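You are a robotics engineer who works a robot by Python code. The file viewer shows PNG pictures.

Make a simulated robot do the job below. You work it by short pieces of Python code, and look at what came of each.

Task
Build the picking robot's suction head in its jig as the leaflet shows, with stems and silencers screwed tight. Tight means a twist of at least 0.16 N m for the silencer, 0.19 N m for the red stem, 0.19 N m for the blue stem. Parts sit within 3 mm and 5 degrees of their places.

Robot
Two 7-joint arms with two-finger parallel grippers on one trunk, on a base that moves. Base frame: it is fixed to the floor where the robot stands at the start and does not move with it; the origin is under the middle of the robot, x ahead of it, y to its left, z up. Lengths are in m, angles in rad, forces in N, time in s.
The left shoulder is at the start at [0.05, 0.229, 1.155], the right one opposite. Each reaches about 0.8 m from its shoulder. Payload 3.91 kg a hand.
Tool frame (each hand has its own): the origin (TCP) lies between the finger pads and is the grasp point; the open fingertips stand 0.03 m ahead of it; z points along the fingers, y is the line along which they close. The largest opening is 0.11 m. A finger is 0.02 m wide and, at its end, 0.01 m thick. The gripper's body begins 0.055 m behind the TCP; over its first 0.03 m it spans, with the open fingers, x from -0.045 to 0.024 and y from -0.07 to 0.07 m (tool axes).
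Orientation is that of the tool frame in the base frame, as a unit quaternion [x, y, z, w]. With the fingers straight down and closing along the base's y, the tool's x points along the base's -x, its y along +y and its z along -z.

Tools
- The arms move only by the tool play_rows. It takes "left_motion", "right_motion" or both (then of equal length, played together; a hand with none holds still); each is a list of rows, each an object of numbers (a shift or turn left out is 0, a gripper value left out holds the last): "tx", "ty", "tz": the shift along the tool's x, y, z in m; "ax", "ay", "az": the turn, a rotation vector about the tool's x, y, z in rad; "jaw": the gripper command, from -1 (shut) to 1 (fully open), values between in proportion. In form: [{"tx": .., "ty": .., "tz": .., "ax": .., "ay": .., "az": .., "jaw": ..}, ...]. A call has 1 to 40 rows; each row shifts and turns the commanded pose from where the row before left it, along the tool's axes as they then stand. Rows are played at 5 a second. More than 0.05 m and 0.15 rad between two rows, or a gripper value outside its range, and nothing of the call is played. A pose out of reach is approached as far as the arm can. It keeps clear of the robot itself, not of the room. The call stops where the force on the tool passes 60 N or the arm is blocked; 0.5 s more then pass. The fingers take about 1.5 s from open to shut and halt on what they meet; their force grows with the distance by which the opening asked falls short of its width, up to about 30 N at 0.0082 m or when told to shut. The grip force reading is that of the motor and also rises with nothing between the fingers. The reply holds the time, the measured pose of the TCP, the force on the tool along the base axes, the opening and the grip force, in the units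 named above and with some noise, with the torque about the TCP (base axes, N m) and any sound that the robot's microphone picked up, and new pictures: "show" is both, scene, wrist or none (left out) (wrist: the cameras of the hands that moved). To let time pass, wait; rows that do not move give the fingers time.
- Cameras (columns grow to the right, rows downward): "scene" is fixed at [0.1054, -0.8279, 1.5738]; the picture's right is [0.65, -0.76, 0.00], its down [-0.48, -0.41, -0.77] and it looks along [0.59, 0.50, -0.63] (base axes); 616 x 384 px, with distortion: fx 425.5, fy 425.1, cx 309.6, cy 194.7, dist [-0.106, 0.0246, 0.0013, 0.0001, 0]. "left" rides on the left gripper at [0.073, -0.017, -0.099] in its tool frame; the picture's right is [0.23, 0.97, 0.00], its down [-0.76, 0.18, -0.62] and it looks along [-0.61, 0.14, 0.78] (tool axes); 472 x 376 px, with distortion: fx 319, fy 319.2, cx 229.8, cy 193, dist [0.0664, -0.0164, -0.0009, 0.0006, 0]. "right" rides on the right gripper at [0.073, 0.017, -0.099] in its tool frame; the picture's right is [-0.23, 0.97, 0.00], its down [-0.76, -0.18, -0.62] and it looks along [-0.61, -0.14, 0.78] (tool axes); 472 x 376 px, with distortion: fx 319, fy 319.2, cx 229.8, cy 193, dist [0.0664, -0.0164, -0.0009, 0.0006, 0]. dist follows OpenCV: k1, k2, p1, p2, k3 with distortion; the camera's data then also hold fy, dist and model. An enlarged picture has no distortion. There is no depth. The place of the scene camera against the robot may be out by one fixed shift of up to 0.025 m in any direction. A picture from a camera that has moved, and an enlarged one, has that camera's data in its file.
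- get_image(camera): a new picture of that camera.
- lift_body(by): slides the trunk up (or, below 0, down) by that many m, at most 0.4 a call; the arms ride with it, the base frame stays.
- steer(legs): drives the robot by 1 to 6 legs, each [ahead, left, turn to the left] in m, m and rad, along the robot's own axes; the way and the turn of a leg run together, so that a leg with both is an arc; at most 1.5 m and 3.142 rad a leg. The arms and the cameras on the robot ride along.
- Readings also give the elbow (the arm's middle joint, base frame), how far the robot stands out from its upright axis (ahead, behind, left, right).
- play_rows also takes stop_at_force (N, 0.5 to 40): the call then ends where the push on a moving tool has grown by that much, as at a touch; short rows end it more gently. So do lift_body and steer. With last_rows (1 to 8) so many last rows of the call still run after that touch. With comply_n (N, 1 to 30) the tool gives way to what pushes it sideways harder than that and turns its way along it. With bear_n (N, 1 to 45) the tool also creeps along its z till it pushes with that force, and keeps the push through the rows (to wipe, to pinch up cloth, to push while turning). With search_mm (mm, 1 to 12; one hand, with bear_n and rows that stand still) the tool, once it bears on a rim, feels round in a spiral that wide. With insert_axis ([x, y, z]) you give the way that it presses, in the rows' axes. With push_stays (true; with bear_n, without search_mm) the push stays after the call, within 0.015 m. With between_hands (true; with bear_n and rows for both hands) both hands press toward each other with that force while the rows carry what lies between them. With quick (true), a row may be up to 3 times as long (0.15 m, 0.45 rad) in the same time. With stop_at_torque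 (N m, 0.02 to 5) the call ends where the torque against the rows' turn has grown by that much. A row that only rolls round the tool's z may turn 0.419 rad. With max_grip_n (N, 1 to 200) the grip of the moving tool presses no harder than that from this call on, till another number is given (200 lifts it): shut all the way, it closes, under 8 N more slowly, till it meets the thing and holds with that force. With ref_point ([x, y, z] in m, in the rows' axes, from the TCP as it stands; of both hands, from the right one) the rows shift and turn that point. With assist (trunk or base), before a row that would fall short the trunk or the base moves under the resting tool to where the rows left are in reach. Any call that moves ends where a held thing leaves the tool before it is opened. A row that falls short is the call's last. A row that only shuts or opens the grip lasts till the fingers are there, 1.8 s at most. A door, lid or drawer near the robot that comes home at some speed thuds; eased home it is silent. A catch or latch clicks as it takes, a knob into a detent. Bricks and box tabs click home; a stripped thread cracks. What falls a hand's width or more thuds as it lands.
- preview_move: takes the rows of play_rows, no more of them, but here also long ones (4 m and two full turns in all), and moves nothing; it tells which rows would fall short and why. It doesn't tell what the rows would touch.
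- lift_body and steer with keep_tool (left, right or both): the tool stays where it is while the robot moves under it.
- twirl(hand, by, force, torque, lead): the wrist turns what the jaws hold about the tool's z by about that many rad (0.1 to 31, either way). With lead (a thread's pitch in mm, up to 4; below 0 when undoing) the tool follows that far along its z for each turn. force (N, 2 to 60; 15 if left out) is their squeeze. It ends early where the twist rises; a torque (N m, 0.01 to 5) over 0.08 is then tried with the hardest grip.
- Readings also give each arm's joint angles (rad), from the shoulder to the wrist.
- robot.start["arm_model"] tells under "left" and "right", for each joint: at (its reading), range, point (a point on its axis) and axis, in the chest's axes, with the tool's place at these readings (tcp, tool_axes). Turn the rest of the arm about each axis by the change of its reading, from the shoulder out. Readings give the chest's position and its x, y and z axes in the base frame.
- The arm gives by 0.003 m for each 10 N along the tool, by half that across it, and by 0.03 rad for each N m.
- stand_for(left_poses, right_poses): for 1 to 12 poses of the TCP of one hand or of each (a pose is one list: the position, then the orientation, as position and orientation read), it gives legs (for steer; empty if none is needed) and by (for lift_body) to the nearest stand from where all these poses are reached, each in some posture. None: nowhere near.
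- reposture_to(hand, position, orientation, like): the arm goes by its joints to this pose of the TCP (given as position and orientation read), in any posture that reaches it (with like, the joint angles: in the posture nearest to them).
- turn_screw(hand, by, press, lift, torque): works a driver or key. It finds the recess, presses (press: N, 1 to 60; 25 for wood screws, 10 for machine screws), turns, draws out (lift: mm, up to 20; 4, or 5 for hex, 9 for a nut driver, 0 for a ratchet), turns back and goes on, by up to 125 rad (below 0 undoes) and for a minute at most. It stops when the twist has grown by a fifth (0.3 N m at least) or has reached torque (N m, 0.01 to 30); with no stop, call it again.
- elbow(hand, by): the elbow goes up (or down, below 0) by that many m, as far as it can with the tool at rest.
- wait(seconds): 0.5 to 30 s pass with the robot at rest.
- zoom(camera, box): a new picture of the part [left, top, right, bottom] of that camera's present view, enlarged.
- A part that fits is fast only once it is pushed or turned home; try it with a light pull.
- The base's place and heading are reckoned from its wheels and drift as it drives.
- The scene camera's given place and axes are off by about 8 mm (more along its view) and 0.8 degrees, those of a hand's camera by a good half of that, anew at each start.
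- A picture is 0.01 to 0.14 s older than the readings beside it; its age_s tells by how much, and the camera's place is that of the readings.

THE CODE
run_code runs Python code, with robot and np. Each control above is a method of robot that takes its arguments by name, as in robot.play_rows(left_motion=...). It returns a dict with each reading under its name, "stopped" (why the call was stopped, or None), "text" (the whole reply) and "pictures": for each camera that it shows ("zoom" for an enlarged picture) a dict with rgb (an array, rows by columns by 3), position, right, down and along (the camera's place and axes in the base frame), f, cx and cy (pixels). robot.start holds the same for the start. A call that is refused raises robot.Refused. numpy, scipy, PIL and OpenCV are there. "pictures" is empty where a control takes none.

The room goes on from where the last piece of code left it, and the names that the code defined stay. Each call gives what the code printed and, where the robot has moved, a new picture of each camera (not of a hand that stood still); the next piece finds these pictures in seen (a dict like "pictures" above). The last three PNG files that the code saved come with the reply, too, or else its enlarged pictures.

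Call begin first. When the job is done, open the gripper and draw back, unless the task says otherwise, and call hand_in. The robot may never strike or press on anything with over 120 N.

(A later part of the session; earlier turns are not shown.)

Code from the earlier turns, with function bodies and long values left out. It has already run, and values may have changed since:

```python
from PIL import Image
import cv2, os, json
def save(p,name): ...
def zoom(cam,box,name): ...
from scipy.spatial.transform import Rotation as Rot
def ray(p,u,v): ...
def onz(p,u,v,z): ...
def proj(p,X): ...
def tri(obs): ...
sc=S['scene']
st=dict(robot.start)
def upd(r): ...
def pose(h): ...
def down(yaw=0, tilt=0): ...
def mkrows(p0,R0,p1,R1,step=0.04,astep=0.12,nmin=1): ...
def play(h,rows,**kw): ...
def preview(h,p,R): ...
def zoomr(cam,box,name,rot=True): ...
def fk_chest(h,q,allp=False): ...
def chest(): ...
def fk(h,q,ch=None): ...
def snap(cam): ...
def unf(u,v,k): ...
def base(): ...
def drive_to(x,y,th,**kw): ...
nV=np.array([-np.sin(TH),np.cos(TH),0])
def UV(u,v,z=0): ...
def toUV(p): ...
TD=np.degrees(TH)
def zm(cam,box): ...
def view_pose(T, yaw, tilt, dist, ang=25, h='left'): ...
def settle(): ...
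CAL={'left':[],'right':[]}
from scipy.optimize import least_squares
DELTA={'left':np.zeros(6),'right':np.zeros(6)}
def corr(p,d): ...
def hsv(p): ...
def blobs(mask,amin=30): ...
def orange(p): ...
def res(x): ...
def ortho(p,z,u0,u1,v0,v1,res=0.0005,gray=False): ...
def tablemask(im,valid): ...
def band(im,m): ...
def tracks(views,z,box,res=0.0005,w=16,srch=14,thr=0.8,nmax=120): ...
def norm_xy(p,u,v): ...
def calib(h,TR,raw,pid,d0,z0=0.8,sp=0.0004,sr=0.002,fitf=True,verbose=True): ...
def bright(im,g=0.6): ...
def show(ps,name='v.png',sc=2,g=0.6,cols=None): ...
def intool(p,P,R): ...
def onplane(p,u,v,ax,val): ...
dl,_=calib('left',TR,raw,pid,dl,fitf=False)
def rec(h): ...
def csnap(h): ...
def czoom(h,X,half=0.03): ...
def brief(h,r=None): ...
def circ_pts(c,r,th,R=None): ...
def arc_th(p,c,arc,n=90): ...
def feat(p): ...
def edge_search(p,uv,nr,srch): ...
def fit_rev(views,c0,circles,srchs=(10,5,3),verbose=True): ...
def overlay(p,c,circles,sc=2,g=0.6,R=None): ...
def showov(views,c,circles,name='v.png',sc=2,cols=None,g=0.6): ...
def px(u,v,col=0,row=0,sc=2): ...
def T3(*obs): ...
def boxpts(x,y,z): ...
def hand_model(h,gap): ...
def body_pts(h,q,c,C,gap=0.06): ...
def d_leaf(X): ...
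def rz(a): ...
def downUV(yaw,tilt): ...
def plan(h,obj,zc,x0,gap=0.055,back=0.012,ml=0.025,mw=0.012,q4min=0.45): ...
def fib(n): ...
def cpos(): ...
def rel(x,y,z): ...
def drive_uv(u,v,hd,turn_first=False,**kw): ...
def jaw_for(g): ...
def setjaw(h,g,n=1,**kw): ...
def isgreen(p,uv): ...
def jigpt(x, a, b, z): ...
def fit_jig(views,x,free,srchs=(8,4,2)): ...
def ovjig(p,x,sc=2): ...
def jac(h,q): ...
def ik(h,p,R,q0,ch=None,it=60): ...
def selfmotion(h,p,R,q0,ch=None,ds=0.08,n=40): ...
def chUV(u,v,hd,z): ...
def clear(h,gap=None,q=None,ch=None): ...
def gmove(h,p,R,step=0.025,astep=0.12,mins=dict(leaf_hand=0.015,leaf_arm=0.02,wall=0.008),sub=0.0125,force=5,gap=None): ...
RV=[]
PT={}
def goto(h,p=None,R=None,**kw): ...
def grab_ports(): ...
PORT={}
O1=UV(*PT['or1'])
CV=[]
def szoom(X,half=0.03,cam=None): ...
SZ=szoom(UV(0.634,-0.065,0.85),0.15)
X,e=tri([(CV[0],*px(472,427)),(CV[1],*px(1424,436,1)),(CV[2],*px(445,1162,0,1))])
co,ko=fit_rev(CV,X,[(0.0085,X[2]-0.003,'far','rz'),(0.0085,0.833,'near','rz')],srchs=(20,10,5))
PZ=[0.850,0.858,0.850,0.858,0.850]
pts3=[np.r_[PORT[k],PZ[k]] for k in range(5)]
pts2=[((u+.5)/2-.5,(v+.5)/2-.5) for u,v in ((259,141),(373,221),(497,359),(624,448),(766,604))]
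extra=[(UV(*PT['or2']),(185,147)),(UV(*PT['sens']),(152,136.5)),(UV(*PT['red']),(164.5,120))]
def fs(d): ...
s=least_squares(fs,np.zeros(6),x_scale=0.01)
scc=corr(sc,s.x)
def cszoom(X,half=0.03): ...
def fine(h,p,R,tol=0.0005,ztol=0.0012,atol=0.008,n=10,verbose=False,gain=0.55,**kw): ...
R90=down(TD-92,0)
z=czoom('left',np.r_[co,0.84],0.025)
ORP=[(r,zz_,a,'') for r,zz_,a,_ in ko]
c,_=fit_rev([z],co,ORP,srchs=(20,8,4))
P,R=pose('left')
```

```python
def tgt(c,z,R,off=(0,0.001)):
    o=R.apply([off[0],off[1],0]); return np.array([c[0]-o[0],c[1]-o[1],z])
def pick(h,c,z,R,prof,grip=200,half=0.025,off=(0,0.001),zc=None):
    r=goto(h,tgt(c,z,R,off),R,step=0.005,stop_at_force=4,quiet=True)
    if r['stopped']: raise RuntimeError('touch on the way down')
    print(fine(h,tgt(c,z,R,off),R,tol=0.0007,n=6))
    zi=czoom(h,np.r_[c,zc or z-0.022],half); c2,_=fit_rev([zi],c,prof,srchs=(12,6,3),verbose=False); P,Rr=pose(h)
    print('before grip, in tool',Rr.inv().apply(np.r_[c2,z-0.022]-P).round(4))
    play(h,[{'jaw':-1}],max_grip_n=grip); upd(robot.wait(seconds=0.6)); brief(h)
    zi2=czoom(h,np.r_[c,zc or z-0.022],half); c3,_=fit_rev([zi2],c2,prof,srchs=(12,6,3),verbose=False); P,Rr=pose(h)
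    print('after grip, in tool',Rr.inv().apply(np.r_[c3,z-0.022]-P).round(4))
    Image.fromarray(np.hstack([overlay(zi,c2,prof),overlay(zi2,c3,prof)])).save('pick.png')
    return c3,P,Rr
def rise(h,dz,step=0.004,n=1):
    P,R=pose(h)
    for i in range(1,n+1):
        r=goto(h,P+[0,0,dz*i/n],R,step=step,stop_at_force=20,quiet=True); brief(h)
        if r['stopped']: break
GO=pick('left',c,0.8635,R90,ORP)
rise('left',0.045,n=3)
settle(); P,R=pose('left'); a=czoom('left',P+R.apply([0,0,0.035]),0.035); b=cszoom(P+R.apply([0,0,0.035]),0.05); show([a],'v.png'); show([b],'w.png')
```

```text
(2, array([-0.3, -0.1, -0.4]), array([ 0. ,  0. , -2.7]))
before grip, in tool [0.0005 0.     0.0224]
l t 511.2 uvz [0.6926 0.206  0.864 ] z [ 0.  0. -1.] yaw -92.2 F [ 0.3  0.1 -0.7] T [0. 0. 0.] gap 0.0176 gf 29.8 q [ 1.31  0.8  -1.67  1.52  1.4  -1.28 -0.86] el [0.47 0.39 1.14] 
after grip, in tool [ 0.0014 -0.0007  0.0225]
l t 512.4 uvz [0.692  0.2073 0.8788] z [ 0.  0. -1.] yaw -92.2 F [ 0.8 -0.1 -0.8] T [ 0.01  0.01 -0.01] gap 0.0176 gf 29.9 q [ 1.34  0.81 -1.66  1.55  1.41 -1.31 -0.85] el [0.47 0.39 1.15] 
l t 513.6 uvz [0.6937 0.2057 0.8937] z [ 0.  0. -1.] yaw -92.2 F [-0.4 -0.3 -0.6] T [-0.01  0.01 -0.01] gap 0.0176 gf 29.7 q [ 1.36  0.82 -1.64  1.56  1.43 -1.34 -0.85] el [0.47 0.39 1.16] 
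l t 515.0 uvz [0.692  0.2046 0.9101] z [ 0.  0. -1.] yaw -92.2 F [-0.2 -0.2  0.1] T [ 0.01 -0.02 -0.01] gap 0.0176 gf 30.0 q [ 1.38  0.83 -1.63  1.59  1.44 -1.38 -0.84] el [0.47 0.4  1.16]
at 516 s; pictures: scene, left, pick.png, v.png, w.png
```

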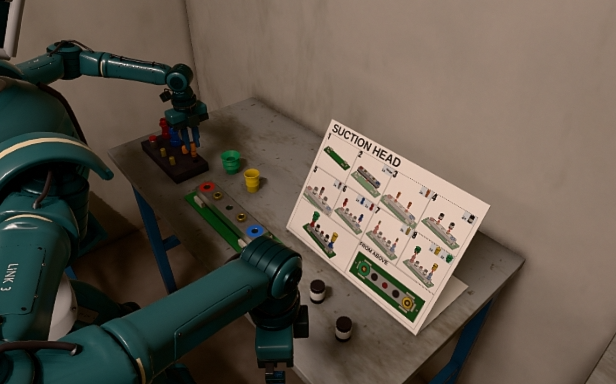

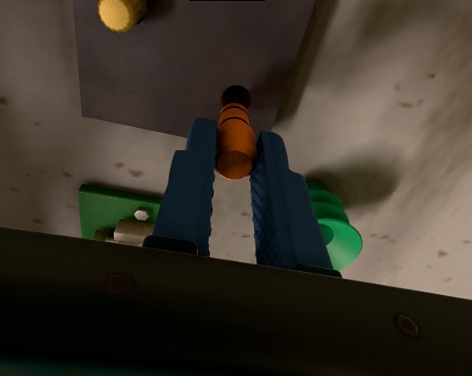

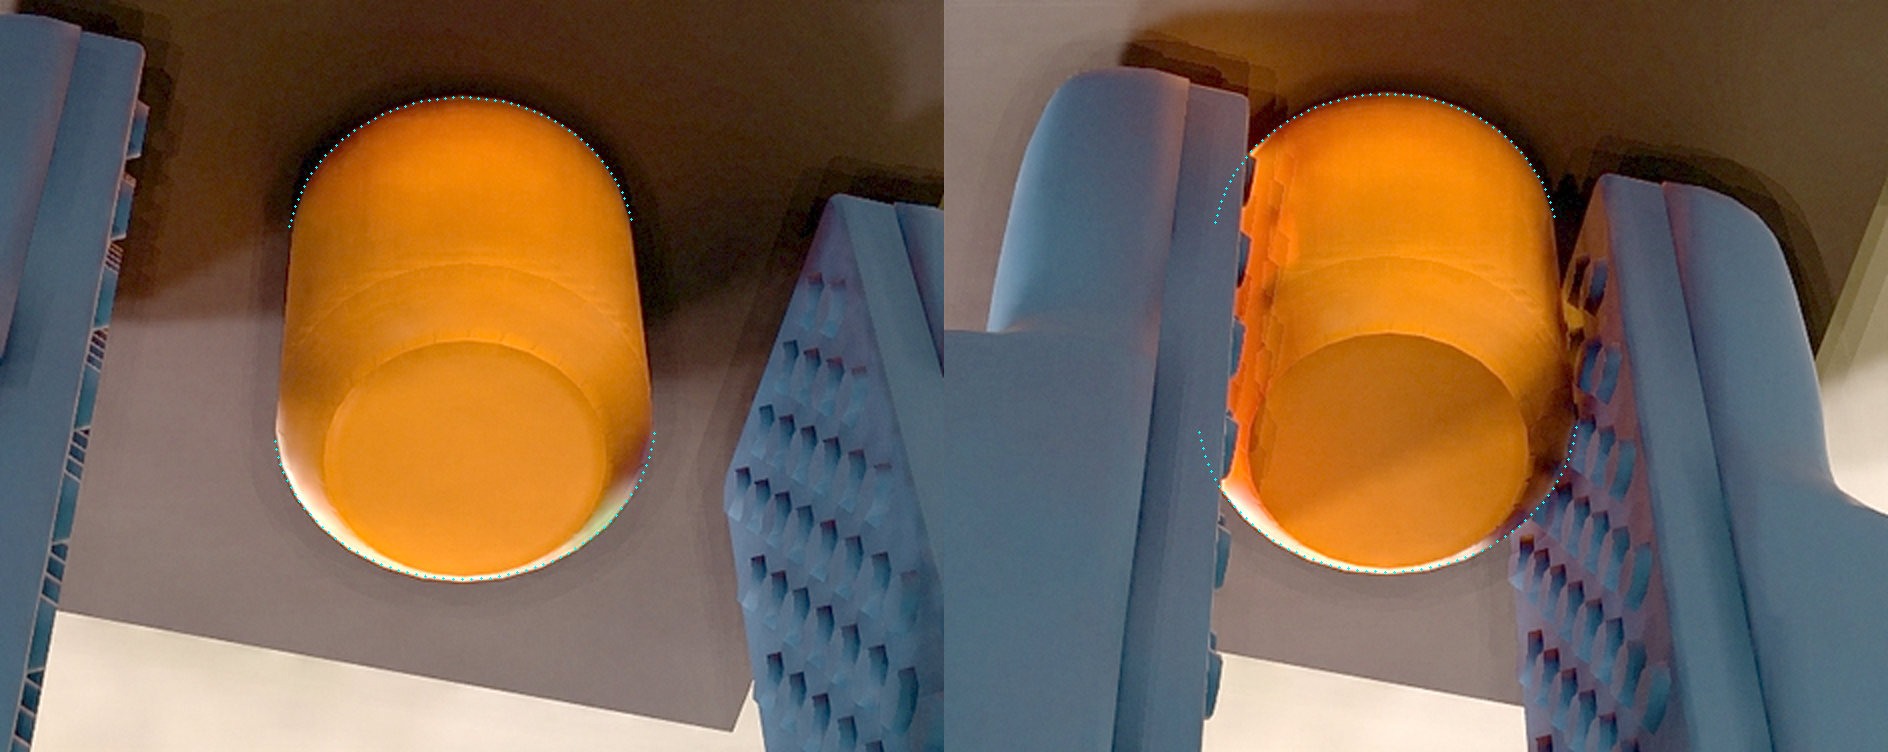

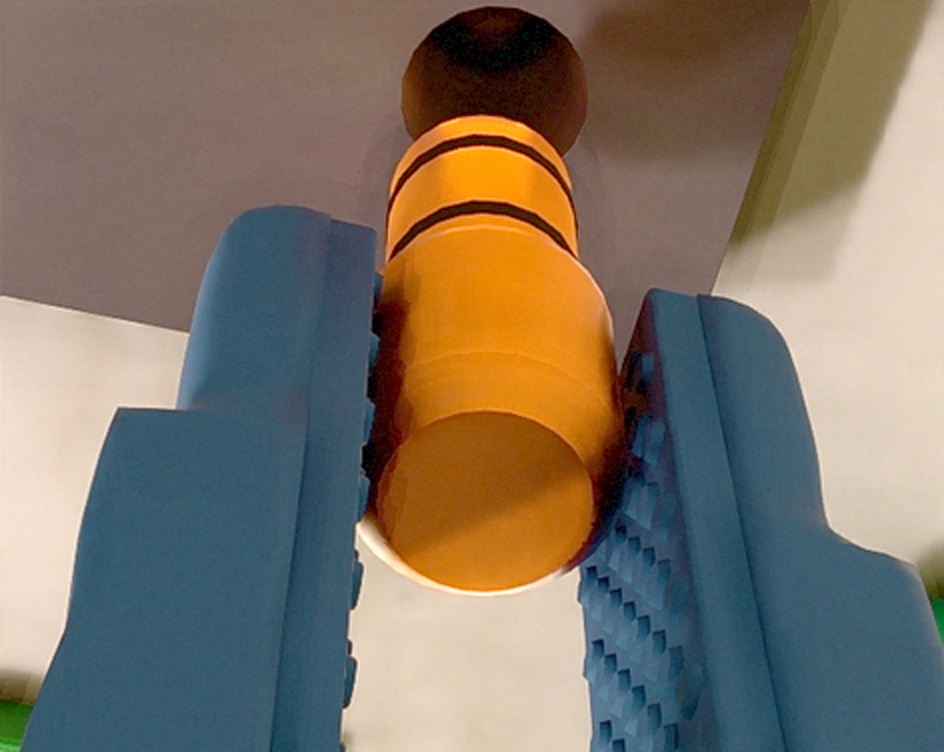

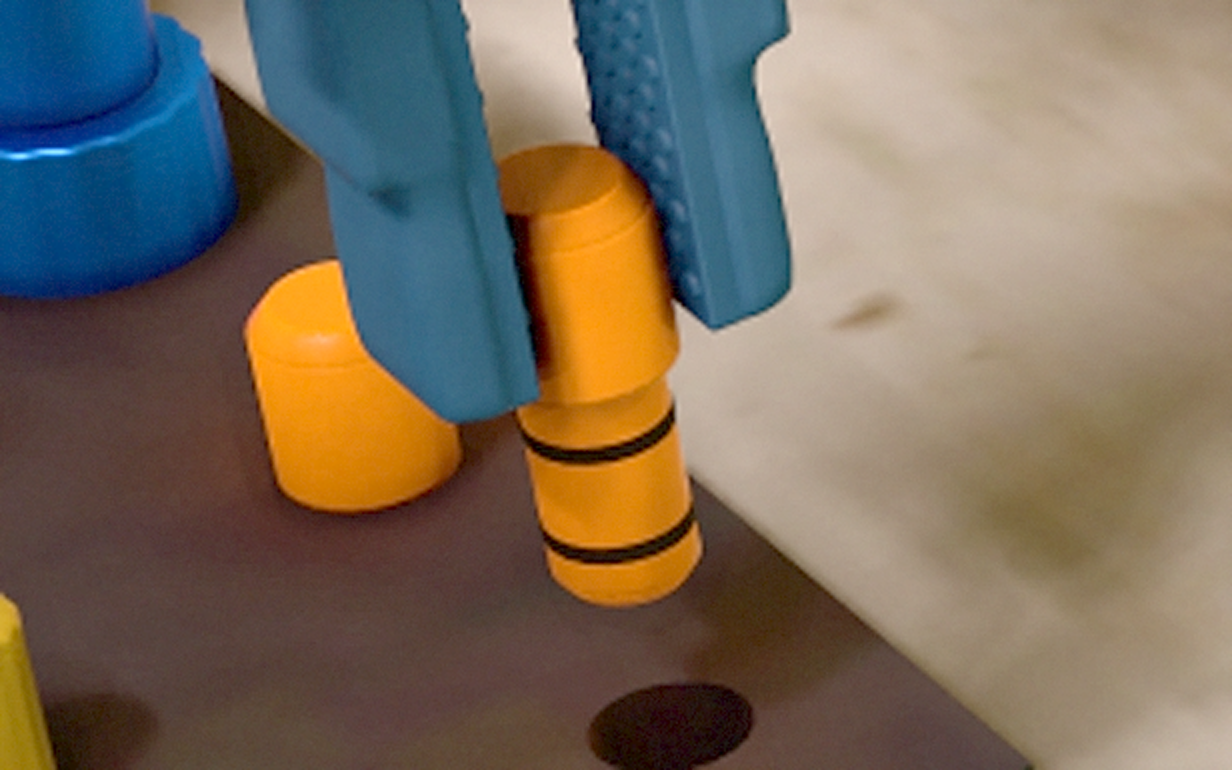

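```python
goto('left',UV(0.69,0.2,0.96),R90,step=0.02,quiet=True)
goto('left',np.r_[PORT[1],0.96],R90,step=0.03,quiet=True)
goto('left',np.r_[PORT[1],0.93],R90,step=0.01); settle()
def two(h,X,half=0.03): return [czoom(h,X,half),cszoom(X,half*1.35)]
def showov2(views,sets,name='v.png',sc=2):
    ims=[]
    for p in views:
        im=cv2.resize(bright(p['rgb']),None,fx=sc,fy=sc,interpolation=cv2.INTER_CUBIC)
        for (c,circles),col in zip(sets,[(0,255,255),(255,0,255),(255,255,255)]):
            for cc in circles:
                ce=np.r_[c[:2],cc[1]]; uv=(proj(p,circ_pts(ce,cc[0],arc_th(p,ce,cc[2],100)))+.5)*sc-.5
                for a in uv: cv2.circle(im,(int(round(a[0])),int(round(a[1]))),1,col,-1)
        if im.shape[1]>944: x0=(im.shape[1]-944)//2; im=im[9:761,x0:x0+944]
        ims.append(im)
    Image.fromarray(np.hstack(ims)).save(name)
W=two('left',np.r_[PORT[1],0.872]); P,R=pose('left')
BOSS=[(0.0116,0.858,'near',''),(0.0116,0.850,'near',''),(0.0077,0.858,'near','')]
tip=P+R.apply([0.001,0,0.055])
showov2(W,[(PORT[1],BOSS),(tip,[(0.0076,P[2]-0.055,'near',''),(0.0076,P[2]-0.041,'near',''),(0.0096,P[2]-0.0335,'near','')])])
```

```text
l t 519.8 uvz [ 0.6362 -0.0079  0.9288] z [-0.001 -0.002 -1.   ] yaw -91.7 F [ 0.4  0.6 -0.8] T [-0.01 -0.01 -0.02] gap 0.0176 gf 30.3 q [ 1.41  0.37 -1.64  1.67  1.41 -1.46 -0.29] el [0.54 0.27 1.15]
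at 520 s; pictures: scene, left, v.png
```

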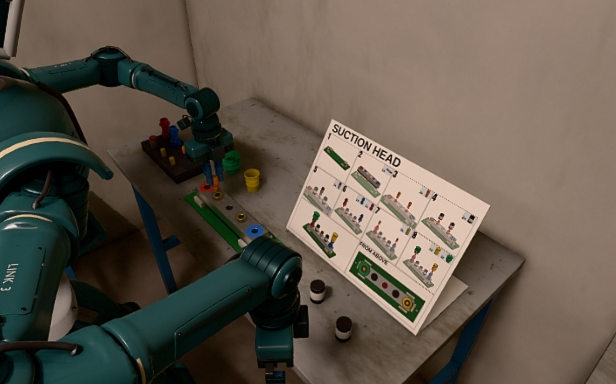

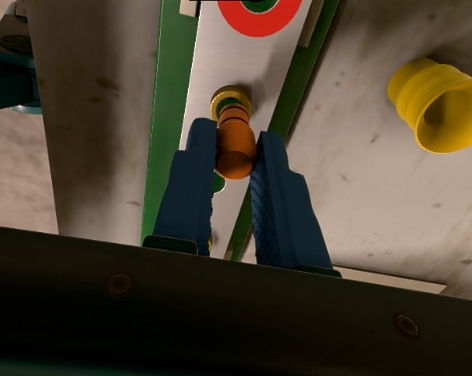

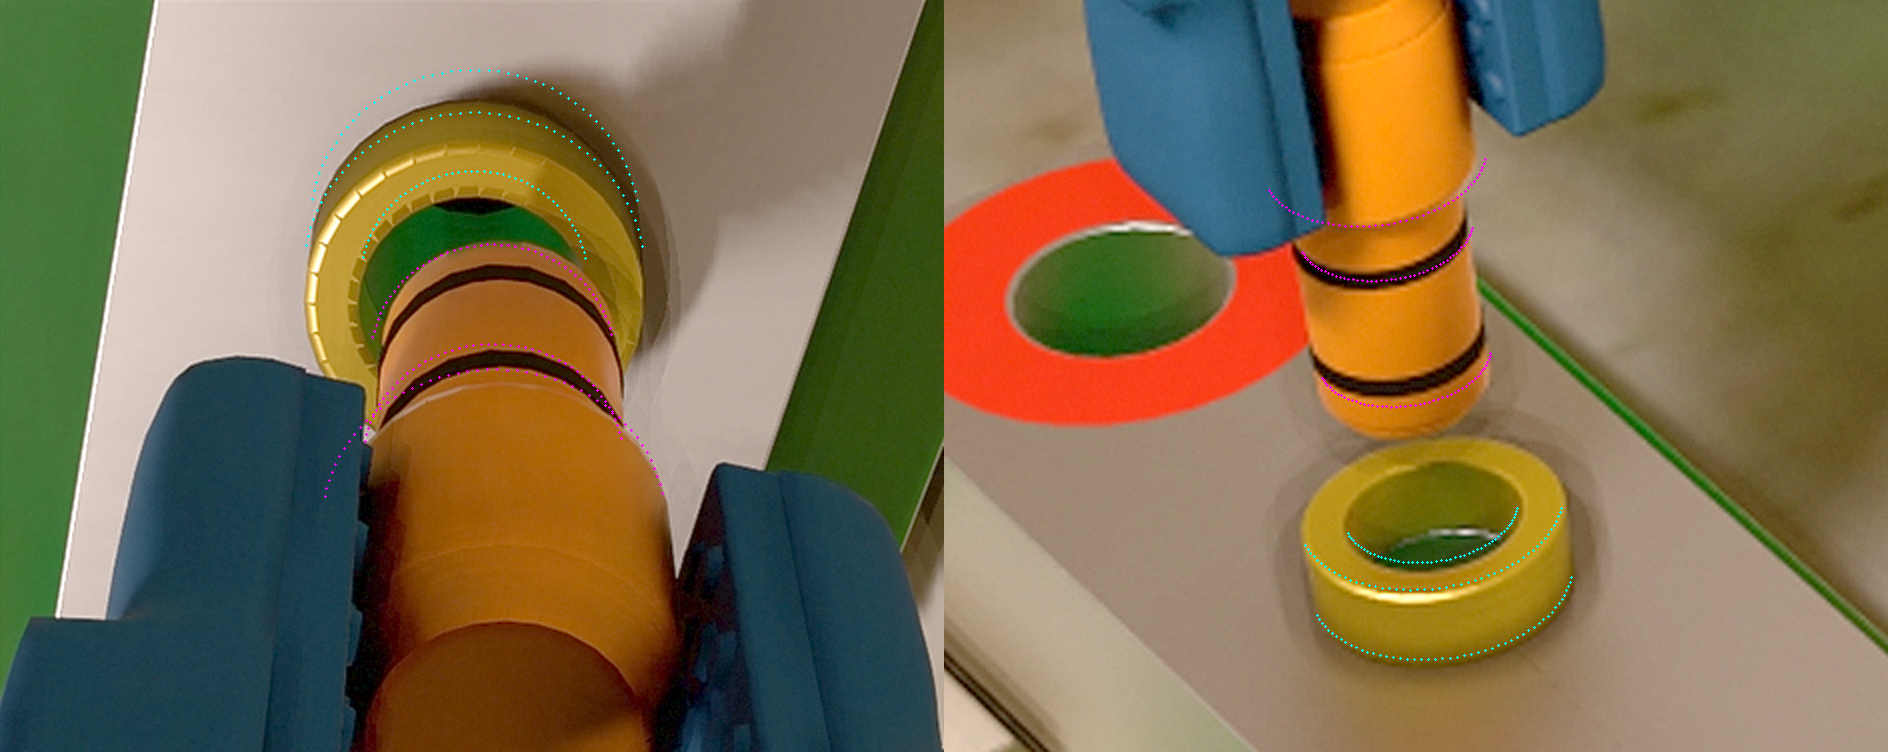

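```python
def edge_search(p,uv,nr,srch,mode=''):
    F=feat(p); s=np.arange(-srch,srch+.01,0.5)
    xx=(uv[:,0:1]+nr[:,0:1]*s).astype(np.float32); yy=(uv[:,1:2]+nr[:,1:2]*s).astype(np.float32)
    if 'd' in mode:
        S_=cv2.remap(cv2.GaussianBlur(F[...,0],(0,0),2.0),xx,yy,cv2.INTER_LINEAR,borderMode=cv2.BORDER_REPLICATE); G=(S_.max(1,keepdims=True)-S_)[:,1:-1]
    else:
        S_=cv2.remap(F,xx,yy,cv2.INTER_LINEAR,borderMode=cv2.BORDER_REPLICATE); G=np.linalg.norm(S_[:,2:]-S_[:,:-2],axis=2)
    sm=s[1:-1]
    k=(G*(1 if 'd' in mode else np.exp(-0.5*(sm/(srch*0.9))**2))).argmax(1); k=np.clip(k,1,len(sm)-2); i=np.arange(len(k))
    den=G[i,k-1]-2*G[i,k]+G[i,k+1]; off=np.clip(0.5*(G[i,k-1]-G[i,k+1])/np.where(np.abs(den)<1e-9,-1e-9,den),-1,1)*0.5
    e=uv+nr*(sm[k]+off)[:,None]
    H,W=F.shape[:2]; ok=(e[:,0]>2)&(e[:,0]<W-3)&(e[:,1]>2)&(e[:,1]<H-3)&(G[i,k]>0.02)
    return e,ok
def fit_rev(views,c0,circles,srchs=(10,5,3),verbose=True,dz=False):
    """circles: (r,z,arc,free[,view indices]); dz: common free height shift"""
    x=np.r_[c0[:2],np.ravel([[c[0],c[1]] for c in circles]),0].astype(float); x0=x.copy()
    pw=np.r_[0,0,np.ravel([[1e1 if 'r' in c[3] else 1e6,1e1 if 'z' in c[3] else 1e6] for c in circles]),1e1 if dz else 1e6]
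    for srch in srchs:
        data=[]
        for iv,p in enumerate(views):
            for j,c in enumerate(circles):
                if len(c)>4 and len(views)>1 and iv not in c[4]: continue
                cc=np.r_[x[:2],x[3+2*j]+x[-1]]; r=x[2+2*j]; th=arc_th(p,cc,c[2])
                uv=proj(p,circ_pts(cc,r,th)); t=proj(p,circ_pts(cc,r,th+0.01))-uv; nr=np.stack([t[:,1],-t[:,0]],1); nr/=np.linalg.norm(nr,axis=1,keepdims=True)
                e,ok=edge_search(p,uv,nr,srch,c[3])
                if ok.sum()>2: data.append((p,j,th[ok],e[ok],nr[ok]))
        def f(x): return np.concatenate([((proj(p,circ_pts(np.r_[x[:2],x[3+2*j]+x[-1]],x[2+2*j],th))-e)*nr).sum(1) for p,j,th,e,nr in data]+[(x-x0)*pw])
        s=least_squares(f,x,x_scale=1e-3,loss='soft_l1',f_scale=0.7); x=s.x
    out=[(float(x[2+2*j]),float(x[3+2*j]+x[-1]),*c[2:]) for j,c in enumerate(circles)]
    fit_rev.res=float(np.median(np.abs(s.fun)))
    if verbose: print('axis uv',toUV(np.r_[x[:2],0])[:2],'circles',[(round(o[0],4),round(o[1],4)) for o in out],'med res %.2f'%fit_rev.res)
    return x[:2],out
def grid_init(p,c,circles,rng=0.004,step=0.0003):
    F=feat(p); gx=cv2.Sobel(F,cv2.CV_32F,1,0); gy=cv2.Sobel(F,cv2.CV_32F,0,1)
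    uv=[];nr=[]
    for cc in circles:
        ce=np.r_[c[:2],cc[1]]; th=arc_th(p,ce,cc[2]); a=proj(p,circ_pts(ce,cc[0],th)); t=proj(p,circ_pts(ce,cc[0],th+0.01))-a
        uv.append(a); n=np.stack([t[:,1],-t[:,0]],1); nr.append(n/np.linalg.norm(n,axis=1,keepdims=True))
    uv=np.vstack(uv);nr=np.vstack(nr); c3=np.r_[c[:2],circles[0][1]]
    J=np.stack([proj(p,c3+[.001,0,0])-proj(p,c3),proj(p,c3+[0,.001,0])-proj(p,c3)],1)/.001
    g=np.arange(-rng,rng+1e-9,step); D=np.array([(a,b) for a in g for b in g]); sh=D@J.T
    xx=(uv[None,:,0]+sh[:,0:1]).astype(np.float32); yy=(uv[None,:,1]+sh[:,1:2]).astype(np.float32)
    G=np.linalg.norm(cv2.remap(gx,xx,yy,cv2.INTER_LINEAR)*nr[None,:,0:1]+cv2.remap(gy,xx,yy,cv2.INTER_LINEAR)*nr[None,:,1:2],axis=2)
    return np.array(c[:2])+D[np.sqrt(G).mean(1).argmax()]
def reg(p,c,prof,rng=0.004):
    c1,_=fit_rev([p],grid_init(p,c,prof,rng),prof,srchs=(4,3),verbose=False); q=dict(p); d=np.r_[np.array(c[:2])-c1,0]
    q['position']=p['position']+d; return q,d
BOSS_H=[(0.0116,0.850,'near',''),(0.0076,0.858,(-60,60),'')]; BOSS_S=[(0.0116,0.850,'near',''),(0.0116,0.858,'far',''),(0.0078,0.858,'all','')]
h0,d0_=reg(W[0],PORT[1],BOSS_H); s0,d1_=reg(W[1],PORT[1],BOSS_S); print(toUV(d0_),toUV(d1_))
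ct,kt=fit_rev([h0,s0],tip+d0_,[(0.0077,P[2]-0.053,(-60,60),'dz'),(0.0077,P[2]-0.041,(-50,50),'dz'),(0.0096,P[2]-0.0335,(-30,30),'z')],srchs=(14,8,5))
print('part - port',toUV(np.r_[ct-PORT[1],0])*1000,'in tool',R.inv().apply(np.r_[ct,kt[0][1]]-d0_-P))
showov2([h0,s0],[(PORT[1],BOSS_H),(ct,kt)])
```

```text
[-0.0004  0.0017  0.    ] [0.0005 0.0012 0.    ]
axis uv [ 0.6364 -0.0054] circles [(0.0077, 0.8765), (0.0077, 0.8886), (0.0096, 0.8952)] med res 0.99
part - port [0.7407 3.0731 0.    ] in tool [0.0004 0.0003 0.0525]
at 520 s; pictures: v.png
```

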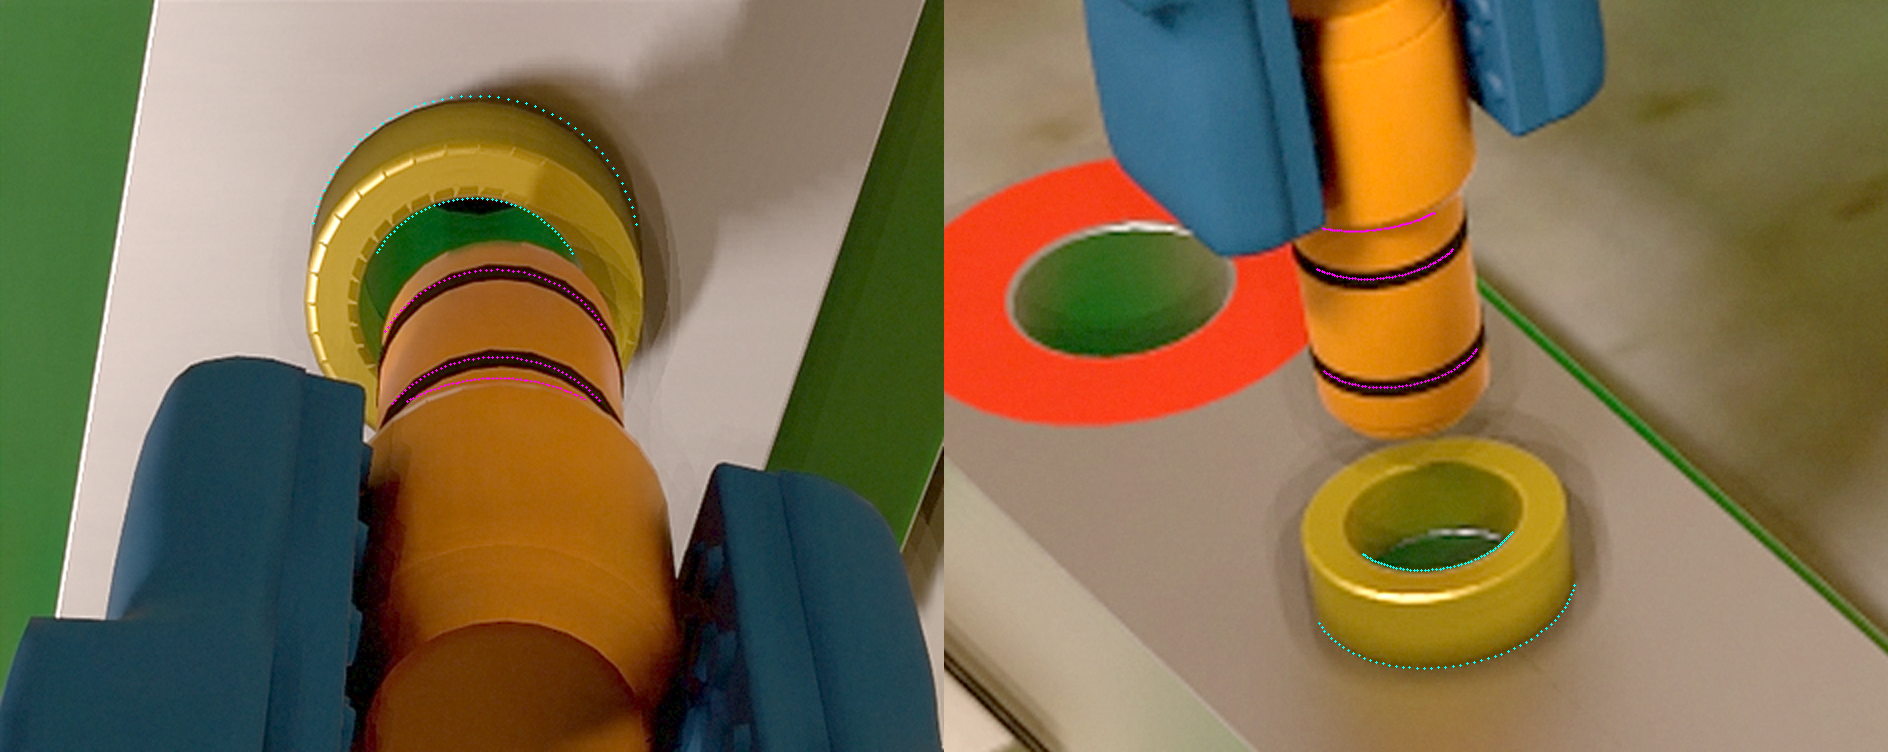

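```python
def align(h,c,prof,pit,z,R,tol=0.0005,n=8,half=0.03,zc=None,rng=0.004,name='al.png',partprof=None):
    c=np.array(c[:2]); pit=np.array(pit)
    for i in range(n+1):
        settle(); P,Rr=pose(h); im=czoom(h,np.r_[c,zc or prof[0][1]+0.008],half)
        c1,_=fit_rev([im],grid_init(im,c,prof,rng),prof,srchs=(4,3),verbose=False); rs=fit_rev.res
        part=P+Rr.apply(pit); e=np.r_[c1-part[:2],z-P[2]]; a=(Rr.inv()*R).as_rotvec()
        print('  port',toUV(np.r_[c1,0])[:2],'res %.2f'%rs,'err mm',(toUV(e)*1000).round(1),'mrad',(a*1000).round(0))
        if i==n or (np.linalg.norm(e[:2])<tol and abs(e[2])<0.002 and np.linalg.norm(a[:2])<0.01): break
        g=0.65 if np.linalg.norm(e[:2])<0.002 else 1.0
        a=a*(0.6 if np.linalg.norm(a)>0.009 else 0)
        R1=Rr*Rot.from_rotvec(a); P1=part+e*[g,g,0.8]-R1.apply(pit)
        r=play(h,mkrows(P,Rr,P1,R1,0.005,0.05),stop_at_force=5)
        if r['stopped']: print(r['stopped']); break
    showov2([im,cszoom(np.r_[c,zc or prof[0][1]+0.008],half*1.35)],[(c1,prof)],name)
    return c1,e
def vrows(h,dz,step=0.002,dxy=(0,0)):
    P,R=pose(h); return mkrows(P,R,P+[dxy[0],dxy[1],-dz],R,step)
def lastlines(r):
    L=r['text'].split('\n'); k=[i for i,l in enumerate(L) if l.startswith('chest axes')]
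    other=[l for l in L if not any(l.startswith(s) for s in ('clock','left_','right_','trunk','robot x','stands','chest','left joints','right joints','stops so far'))]
    return ' | '.join(other)
PIT=np.array([0.0004,0.0003,0.0585])
c1,e=align('left',PORT[1],BOSS_H,PIT,0.922,R90)
r=play('left',vrows('left',0.014,0.001),stop_at_force=4); brief('left'); print(lastlines(r))
```

```text
port [ 0.636  -0.0102] res 0.78 err mm [-0.8 -3.1 -7.1] mrad [0. 0. 6.]
  port [ 0.6347 -0.0098] res 0.74 err mm [-0.9  0.6 -1.4] mrad [0. 0. 6.]
  port [ 0.6354 -0.0108] res 1.13 err mm [-1.1 -1.7  0.2] mrad [0. 0. 6.]
  port [ 0.6359 -0.0101] res 1.03 err mm [ 1.2  2.  -0.9] mrad [0. 0. 6.]
  port [ 0.6365 -0.012 ] res 0.81 err mm [ 1.  -2.3  0.2] mrad [0. 0. 6.]
  port [ 0.6351 -0.0089] res 0.80 err mm [-2.1  2.8  0.3] mrad [0. 0. 6.]
  port [ 0.6355 -0.0099] res 1.22 err mm [ 0.3 -0.8  1. ] mrad [0. 0. 6.]
  port [ 0.6376 -0.0119] res 0.93 err mm [ 3.1 -2.6 -1.2] mrad [0. 0. 6.]
  port [ 0.6369 -0.0102] res 0.69 err mm [-0.7  1.3  0.6] mrad [0. 0. 6.]
l t 531.9 uvz [ 0.6381 -0.0139  0.917 ] z [ 0.  0. -1.] yaw -91.7 F [-0.7  0.8  0.9] T [-0.03 -0.01 -0.02] gap 0.0176 gf 29.9 q [ 1.39  0.35 -1.64  1.65  1.39 -1.45 -0.3 ] el [0.54 0.27 1.15] STOP: stopped in row 8 (left hand): the force on the tool changed by as much as was asked; the commanded pose now lies on the row's line, as far along as the tool got
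stopped in row 8 (left hand): the force on the tool changed by as much as was asked; the commanded pose now lies on the row's line, as far along as the tool got
at 532 s; pictures: scene, left, al.png
```

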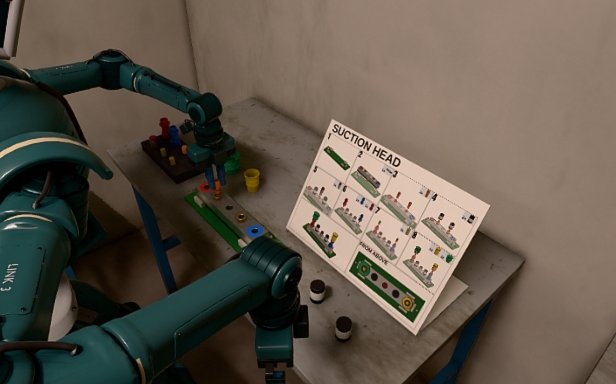

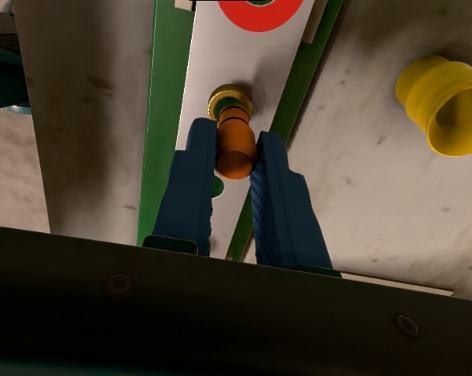

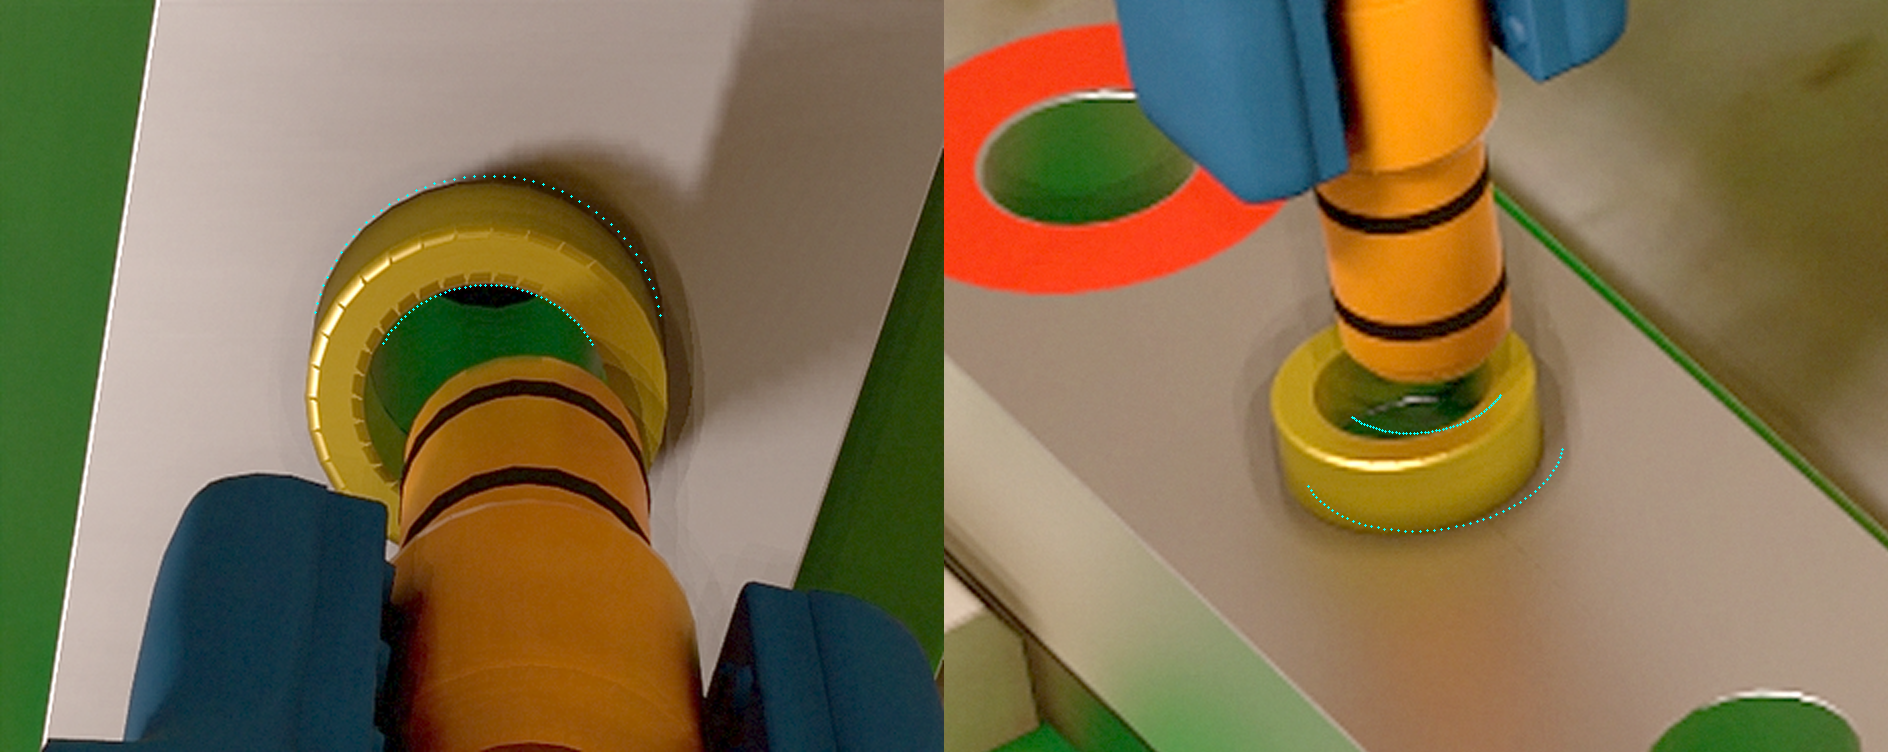

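```python
play('left',vrows('left',-0.012,0.004))
def probe(tag):
    im=czoom('left',np.r_[PORT[1],0.858],0.03); c1,_=fit_rev([im],grid_init(im,PORT[1]+nV[:2]*-0.0015,BOSS_H,0.005),BOSS_H,srchs=(4,3),verbose=False)
    P,R=pose('left'); camp=im['position']; 
    Pf,Rf=fk('left',st['left_joint angles'])
    print('%-6s'%tag,'t',st['clock'],'read',((toUV(P)-[0.636,-0.010,0.929])*1000).round(1),'cam',((toUV(camp)-[0.62,0.058,1.025])*1000).round(1),'true',((toUV(P-np.r_[c1,0.929]))*1000).round(1)[:2],'quat',st['left_orientation'],'along',toUV(im['along']).round(4),'q',st['left_joint angles'],'chest',st['chest position'])
settle(); probe('rest')
for i in range(2): upd(robot.wait(seconds=1)); probe('wait')
for i in range(3): play('left',[{}]); probe('zero')
for d in [0.001]*5+[-0.001]*6:
    play('left',[{'tx':d}]); probe('tx%+d'%(d*1000))
```

```text
rest   t 533.6 read [ 0.5 -1.8  0.2] cam [ 2.4  1.3 -0.8] true [ 0.7 -2.5] quat [0.769, 0.639, 0.0, 0.0] along [ 0.1194 -0.6084 -0.7846] q [1.403, 0.361, -1.628, 1.662, 1.403, -1.468, -0.293] chest [0.1896, -0.081, 1.2032]
wait   t 534.6 read [ 0.4 -1.8  0.1] cam [ 2.4  1.3 -0.8] true [ 0.6 -2.5] quat [0.769, 0.639, 0.0, 0.0] along [ 0.1194 -0.6084 -0.7846] q [1.403, 0.361, -1.628, 1.662, 1.403, -1.468, -0.293] chest [0.1896, -0.081, 1.2032]
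wait   t 535.6 read [ 0.5 -1.8  0.1] cam [ 2.4  1.3 -0.8] true [ 0.7 -2.5] quat [0.769, 0.639, 0.0, 0.0] along [ 0.1194 -0.6084 -0.7846] q [1.403, 0.361, -1.628, 1.662, 1.403, -1.468, -0.293] chest [0.1896, -0.081, 1.2032]
zero   t 535.8 read [ 0.5 -1.7  0.1] cam [ 2.4  1.4 -0.8] true [ 0.7 -2.5] quat [0.769, 0.639, 0.0, 0.0] along [ 0.1194 -0.6083 -0.7847] q [1.403, 0.361, -1.628, 1.662, 1.403, -1.468, -0.293] chest [0.1896, -0.081, 1.2032]
zero   t 536.1 read [ 0.5 -1.8  0.1] cam [ 2.4  1.4 -0.8] true [ 0.7 -2.6] quat [0.769, 0.639, 0.0, 0.0] along [ 0.1194 -0.6084 -0.7846] q [1.403, 0.361, -1.628, 1.662, 1.403, -1.468, -0.293] chest [0.1896, -0.081, 1.2032]
zero   t 536.4 read [ 0.5 -1.8  0.1] cam [ 2.4  1.3 -0.8] true [ 0.7 -2.5] quat [0.769, 0.639, 0.0, 0.0] along [ 0.1194 -0.6084 -0.7846] q [1.403, 0.361, -1.628, 1.662, 1.403, -1.468, -0.293] chest [0.1896, -0.081, 1.2032]
tx+1   t 536.7 read [ 0.5 -1.8  0.1] cam [ 2.4  1.3 -0.8] true [ 0.7 -2.5] quat [0.769, 0.639, 0.0, 0.0] along [ 0.1194 -0.6084 -0.7846] q [1.403, 0.361, -1.628, 1.662, 1.403, -1.468, -0.293] chest [0.1896, -0.081, 1.2032]
tx+1   t 537.1 read [ 2.5 -0.7 -0.2] cam [ 3.1  2.1 -1.5] true [ 2.6 -1.5] quat [0.769, 0.639, 0.0, 0.0] along [ 0.1193 -0.6094 -0.7838] q [1.403, 0.363, -1.628, 1.66, 1.403, -1.468, -0.295] chest [0.1896, -0.081, 1.2032]
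tx+1   t 537.5 read [ 3.2  0.3 -1.4] cam [ 2.7  3.8 -0.9] true [ 3.3 -0.7] quat [0.769, 0.64, 0.0, 0.0] along [ 0.1216 -0.6088 -0.784 ] q [1.403, 0.367, -1.628, 1.663, 1.403, -1.468, -0.297] chest [0.1896, -0.081, 1.2032]
tx+1   t 537.9 read [ 1.2  0.  -0.7] cam [ 2.   4.7 -1.2] true [ 1.5 -1.3] quat [0.769, 0.639, 0.0, 0.0] along [ 0.1204 -0.6085 -0.7843] q [1.401, 0.37, -1.628, 1.669, 1.403, -1.468, -0.295] chest [0.1896, -0.081, 1.2032]
tx+1   t 538.3 read [4.  2.5 0.3] cam [ 2.9  4.8 -0.4] true [4.2 2.6] quat [0.769, 0.639, 0.0, 0.0] along [ 0.1195 -0.6093 -0.7839] q [1.401, 0.372, -1.628, 1.667, 1.403, -1.468, -0.298] chest [0.1896, -0.081, 1.2032]
tx-1   t 538.6 read [4.1 2.5 0.3] cam [ 2.9  4.8 -0.4] true [4.5 2.7] quat [0.769, 0.639, 0.0, 0.0] along [ 0.1196 -0.6093 -0.7839] q [1.401, 0.372, -1.628, 1.667, 1.403, -1.468, -0.298] chest [0.1896, -0.081, 1.2032]
tx-1   t 539.1 read [ 2.5 -0.5 -0.2] cam [ 2.3  2.8 -1. ] true [ 3.3 -0.5] quat [0.769, 0.639, 0.0, 0.0] along [ 0.1199 -0.6075 -0.7852] q [1.401, 0.367, -1.628, 1.663, 1.403, -1.468, -0.298] chest [0.1896, -0.0811, 1.2032]
tx-1   t 539.5 read [ 0.7 -0.8  0.3] cam [ 1.9  3.2 -0.7] true [ 1.1 -2. ] quat [0.769, 0.639, 0.0, 0.0] along [ 0.1204 -0.6077 -0.785 ] q [1.401, 0.367, -1.628, 1.665, 1.403, -1.468, -0.295] chest [0.1896, -0.081, 1.2032]
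tx-1   t 539.9 read [ 1.4 -2.7  0.1] cam [ 2.9  1.1 -0.1] true [ 1.  -2.9] quat [0.769, 0.639, 0.0, 0.0] along [ 0.119  -0.6098 -0.7836] q [1.403, 0.361, -1.627, 1.662, 1.403, -1.471, -0.293] chest [0.1896, -0.0811, 1.2032]
tx-1   t 540.4 read [ 2.9 -3.1  1.5] cam [ 3.  -1.7  0.4] true [ 2.3 -2.1] quat [0.769, 0.639, 0.0, 0.0] along [ 0.1198 -0.6083 -0.7846] q [1.403, 0.358, -1.627, 1.66, 1.403, -1.471, -0.291] chest [0.1896, -0.0811, 1.2032]
tx-1   t 540.7 read [ 2.9 -3.1  1.5] cam [ 3.  -1.7  0.3] true [ 2.3 -2. ] quat [0.769, 0.639, 0.0, 0.0] along [ 0.1199 -0.6084 -0.7845] q [1.403, 0.358, -1.627, 1.66, 1.403, -1.471, -0.291] chest [0.1896, -0.081, 1.2032]
at 541 s; pictures: scene, left, 774_zoom.png, 777_zoom.png, 780_zoom.png
```

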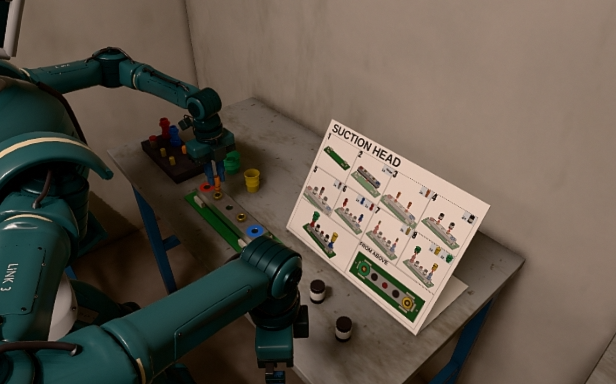

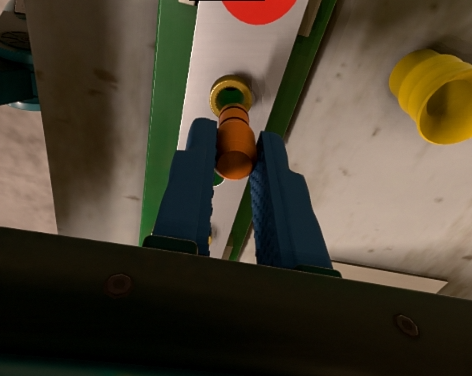

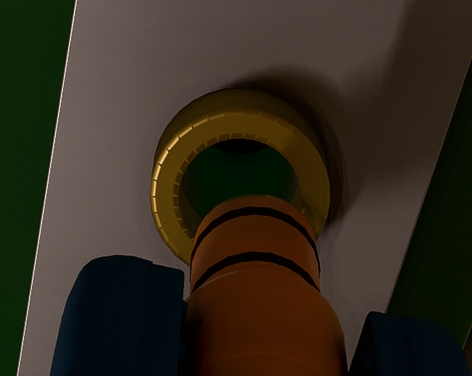

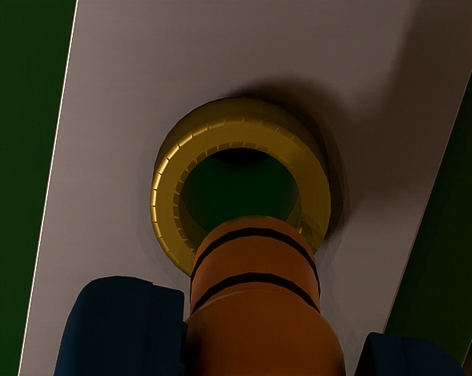

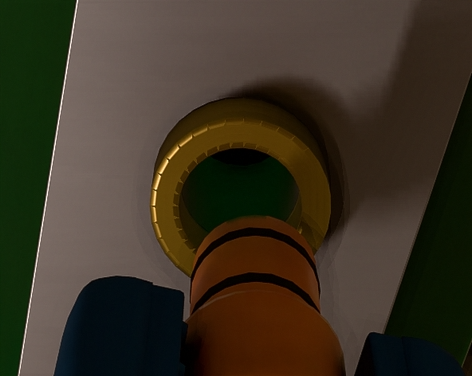

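```python
def camT(p):
    C=np.stack([p['right'],p['down'],p['along']],1); U,_,Vt=np.linalg.svd(C); return np.array(p['position'],float),Rot.from_matrix(U@Vt)
MOUNT={}
for h in ('left','right'):
    ts=[];rs=[]
    for c in CAL[h]:
        P,R=c['pose']; cp,cr=camT(c['full']); ts.append(R.inv().apply(cp-P)); rs.append((R.inv()*cr).as_quat())
    ts=np.array(ts); rs=Rot.from_quat(rs); m=rs.mean(); MOUNT[h]=(ts.mean(0),m)
    print(h,ts.mean(0),'sd',ts.std(0),'rot sd',(rs*m.inv()).as_rotvec().std(0)); print(m.as_matrix().T)
def pose_cam(h,p=None):
    cp,cr=camT(p or snap(h)); R=cr*MOUNT[h][1].inv(); return cp-R.apply(MOUNT[h][0]),R
rng=np.random.default_rng(0); D_=[]
cmd=np.zeros(3)
for i in range(16):
    t=rng.uniform(-0.003,0.003,3)*[1,1,0.6]; d=t-cmd; cmd=t
    play('left',[dict(tx=d[0],ty=d[1],tz=d[2]),{}])
    raw_=snap('left'); Pc,Rc=pose_cam('left',raw_); Pr,Rr=pose('left'); Pf,Rf=fk('left',st['left_joint angles']); Rf=Rot.from_matrix(Rf)
    im=czoom('left',np.r_[PORT[1],0.858],0.03); c1,_=fit_rev([im],grid_init(im,PORT[1]+nV[:2]*-0.0015,BOSS_H,0.005),BOSS_H,srchs=(4,3),verbose=False)
    D_.append(np.r_[toUV(R90.apply(cmd)),toUV(Pr),toUV(Pc),toUV(Pf),toUV(Pc-np.r_[c1,0]),(R90.inv()*Rr).as_rotvec(),(R90.inv()*Rc).as_rotvec(),(R90.inv()*Rf).as_rotvec()])
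play('left',[dict(tx=-cmd[0],ty=-cmd[1],tz=-cmd[2]),{}])
D_=np.array(D_)*1000; names=['cmd','read','cam','fk','vis']
for i in range(5):
    for j in range(i+1,5): print(names[i],names[j],(D_[:,3*i:3*i+3]-D_[:,3*j:3*j+3]).std(0).round(2),(D_[:,3*i:3*i+3]-D_[:,3*j:3*j+3]).mean(0).round(1))
print(D_[:,15:].round(1))
```

```text
left [ 0.0732 -0.0168 -0.0989] sd [0.001  0.0009 0.0008] rot sd [0.0013 0.0015 0.0016]
[[ 0.2273  0.9738  0.0002]
 [-0.7616  0.1779 -0.6231]
 [-0.6068  0.1415  0.7821]]
right [ 0.0727  0.0168 -0.0986] sd [0.0009 0.001  0.0008] rot sd [0.0018 0.0015 0.0011]
[[-0.2271  0.9739  0.0007]
 [-0.7617 -0.1772 -0.6232]
 [-0.6068 -0.142   0.7821]]
cmd read [0.79 0.77 0.58] [-637.8   13.7 -929.5]
cmd cam [0.65 0.79 0.61] [-637.4   12.5 -929.3]
cmd fk [0.47 0.28 0.39] [-637.1   13.1 -928.7]
cmd vis [0.28 0.39 0.61] [  -1.4    3.  -929.3]
read cam [1.07 0.71 0.91] [ 0.4 -1.3  0.2]
read fk [0.74 0.74 0.66] [ 0.7 -0.6  0.7]
read vis [0.69 0.75 0.91] [636.4 -10.7   0.2]
cam fk [0.76 0.74 0.61] [0.3 0.6 0.6]
cam vis [0.71 0.72 0.  ] [636.1  -9.5   0. ]
fk vis [0.26 0.39 0.61] [635.7 -10.1  -0.6]
[[ 0.   0.  -5.8  0.3 -0.7 -6.9  1.8 -1.7 -5.7]
 [ 0.   0.  -7.3  1.2  0.3 -6.2  2.   1.  -7.9]
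 [-1.5 -1.3 -5.8  0.1  0.1 -4.6  0.7 -1.1 -5.2]
 [ 0.   0.  -5.8  0.3 -0.6 -6.1  0.4 -1.1 -5.1]
 [ 0.   0.  -5.8  0.2  0.9 -5.6  0.4 -0.2 -6. ]
 [ 0.   0.  -7.3  1.9  1.4 -7.3  1.1  0.2 -7.3]
 [ 0.   0.  -5.8  0.7 -1.2 -3.8  0.   0.3 -5.8]
 [ 0.   0.  -7.3  0.6  0.2 -5.3  0.3 -0.2 -5.3]
 [-1.5 -1.3 -5.8 -1.8  0.  -4.9 -0.6 -1.7 -7.9]
 [ 1.3 -1.5 -5.8  0.5 -1.9 -5.3  2.1 -1.9 -6.6]
 [ 0.   0.  -5.8  0.7 -0.2 -3.7  1.5  0.6 -4.7]
 [ 0.   0.  -5.8  0.9 -1.4 -5.2  0.9  0.4 -6.8]
 [ 0.   0.  -7.3  0.1 -1.1 -5.7  0.5 -0.1 -8.3]
 [ 0.   0.  -5.8  0.2 -1.5 -6.7  2.6  0.4 -6.8]
 [ 0.   0.  -5.8 -1.1 -1.4 -4.8  1.   0.  -5.7]
 [ 0.   0.  -5.8 -1.3 -0.5 -4.9  0.3 -0.6 -5.4]]
at 550 s; pictures: scene, 837_zoom.png, 841_zoom.png, 845_zoom.png
```

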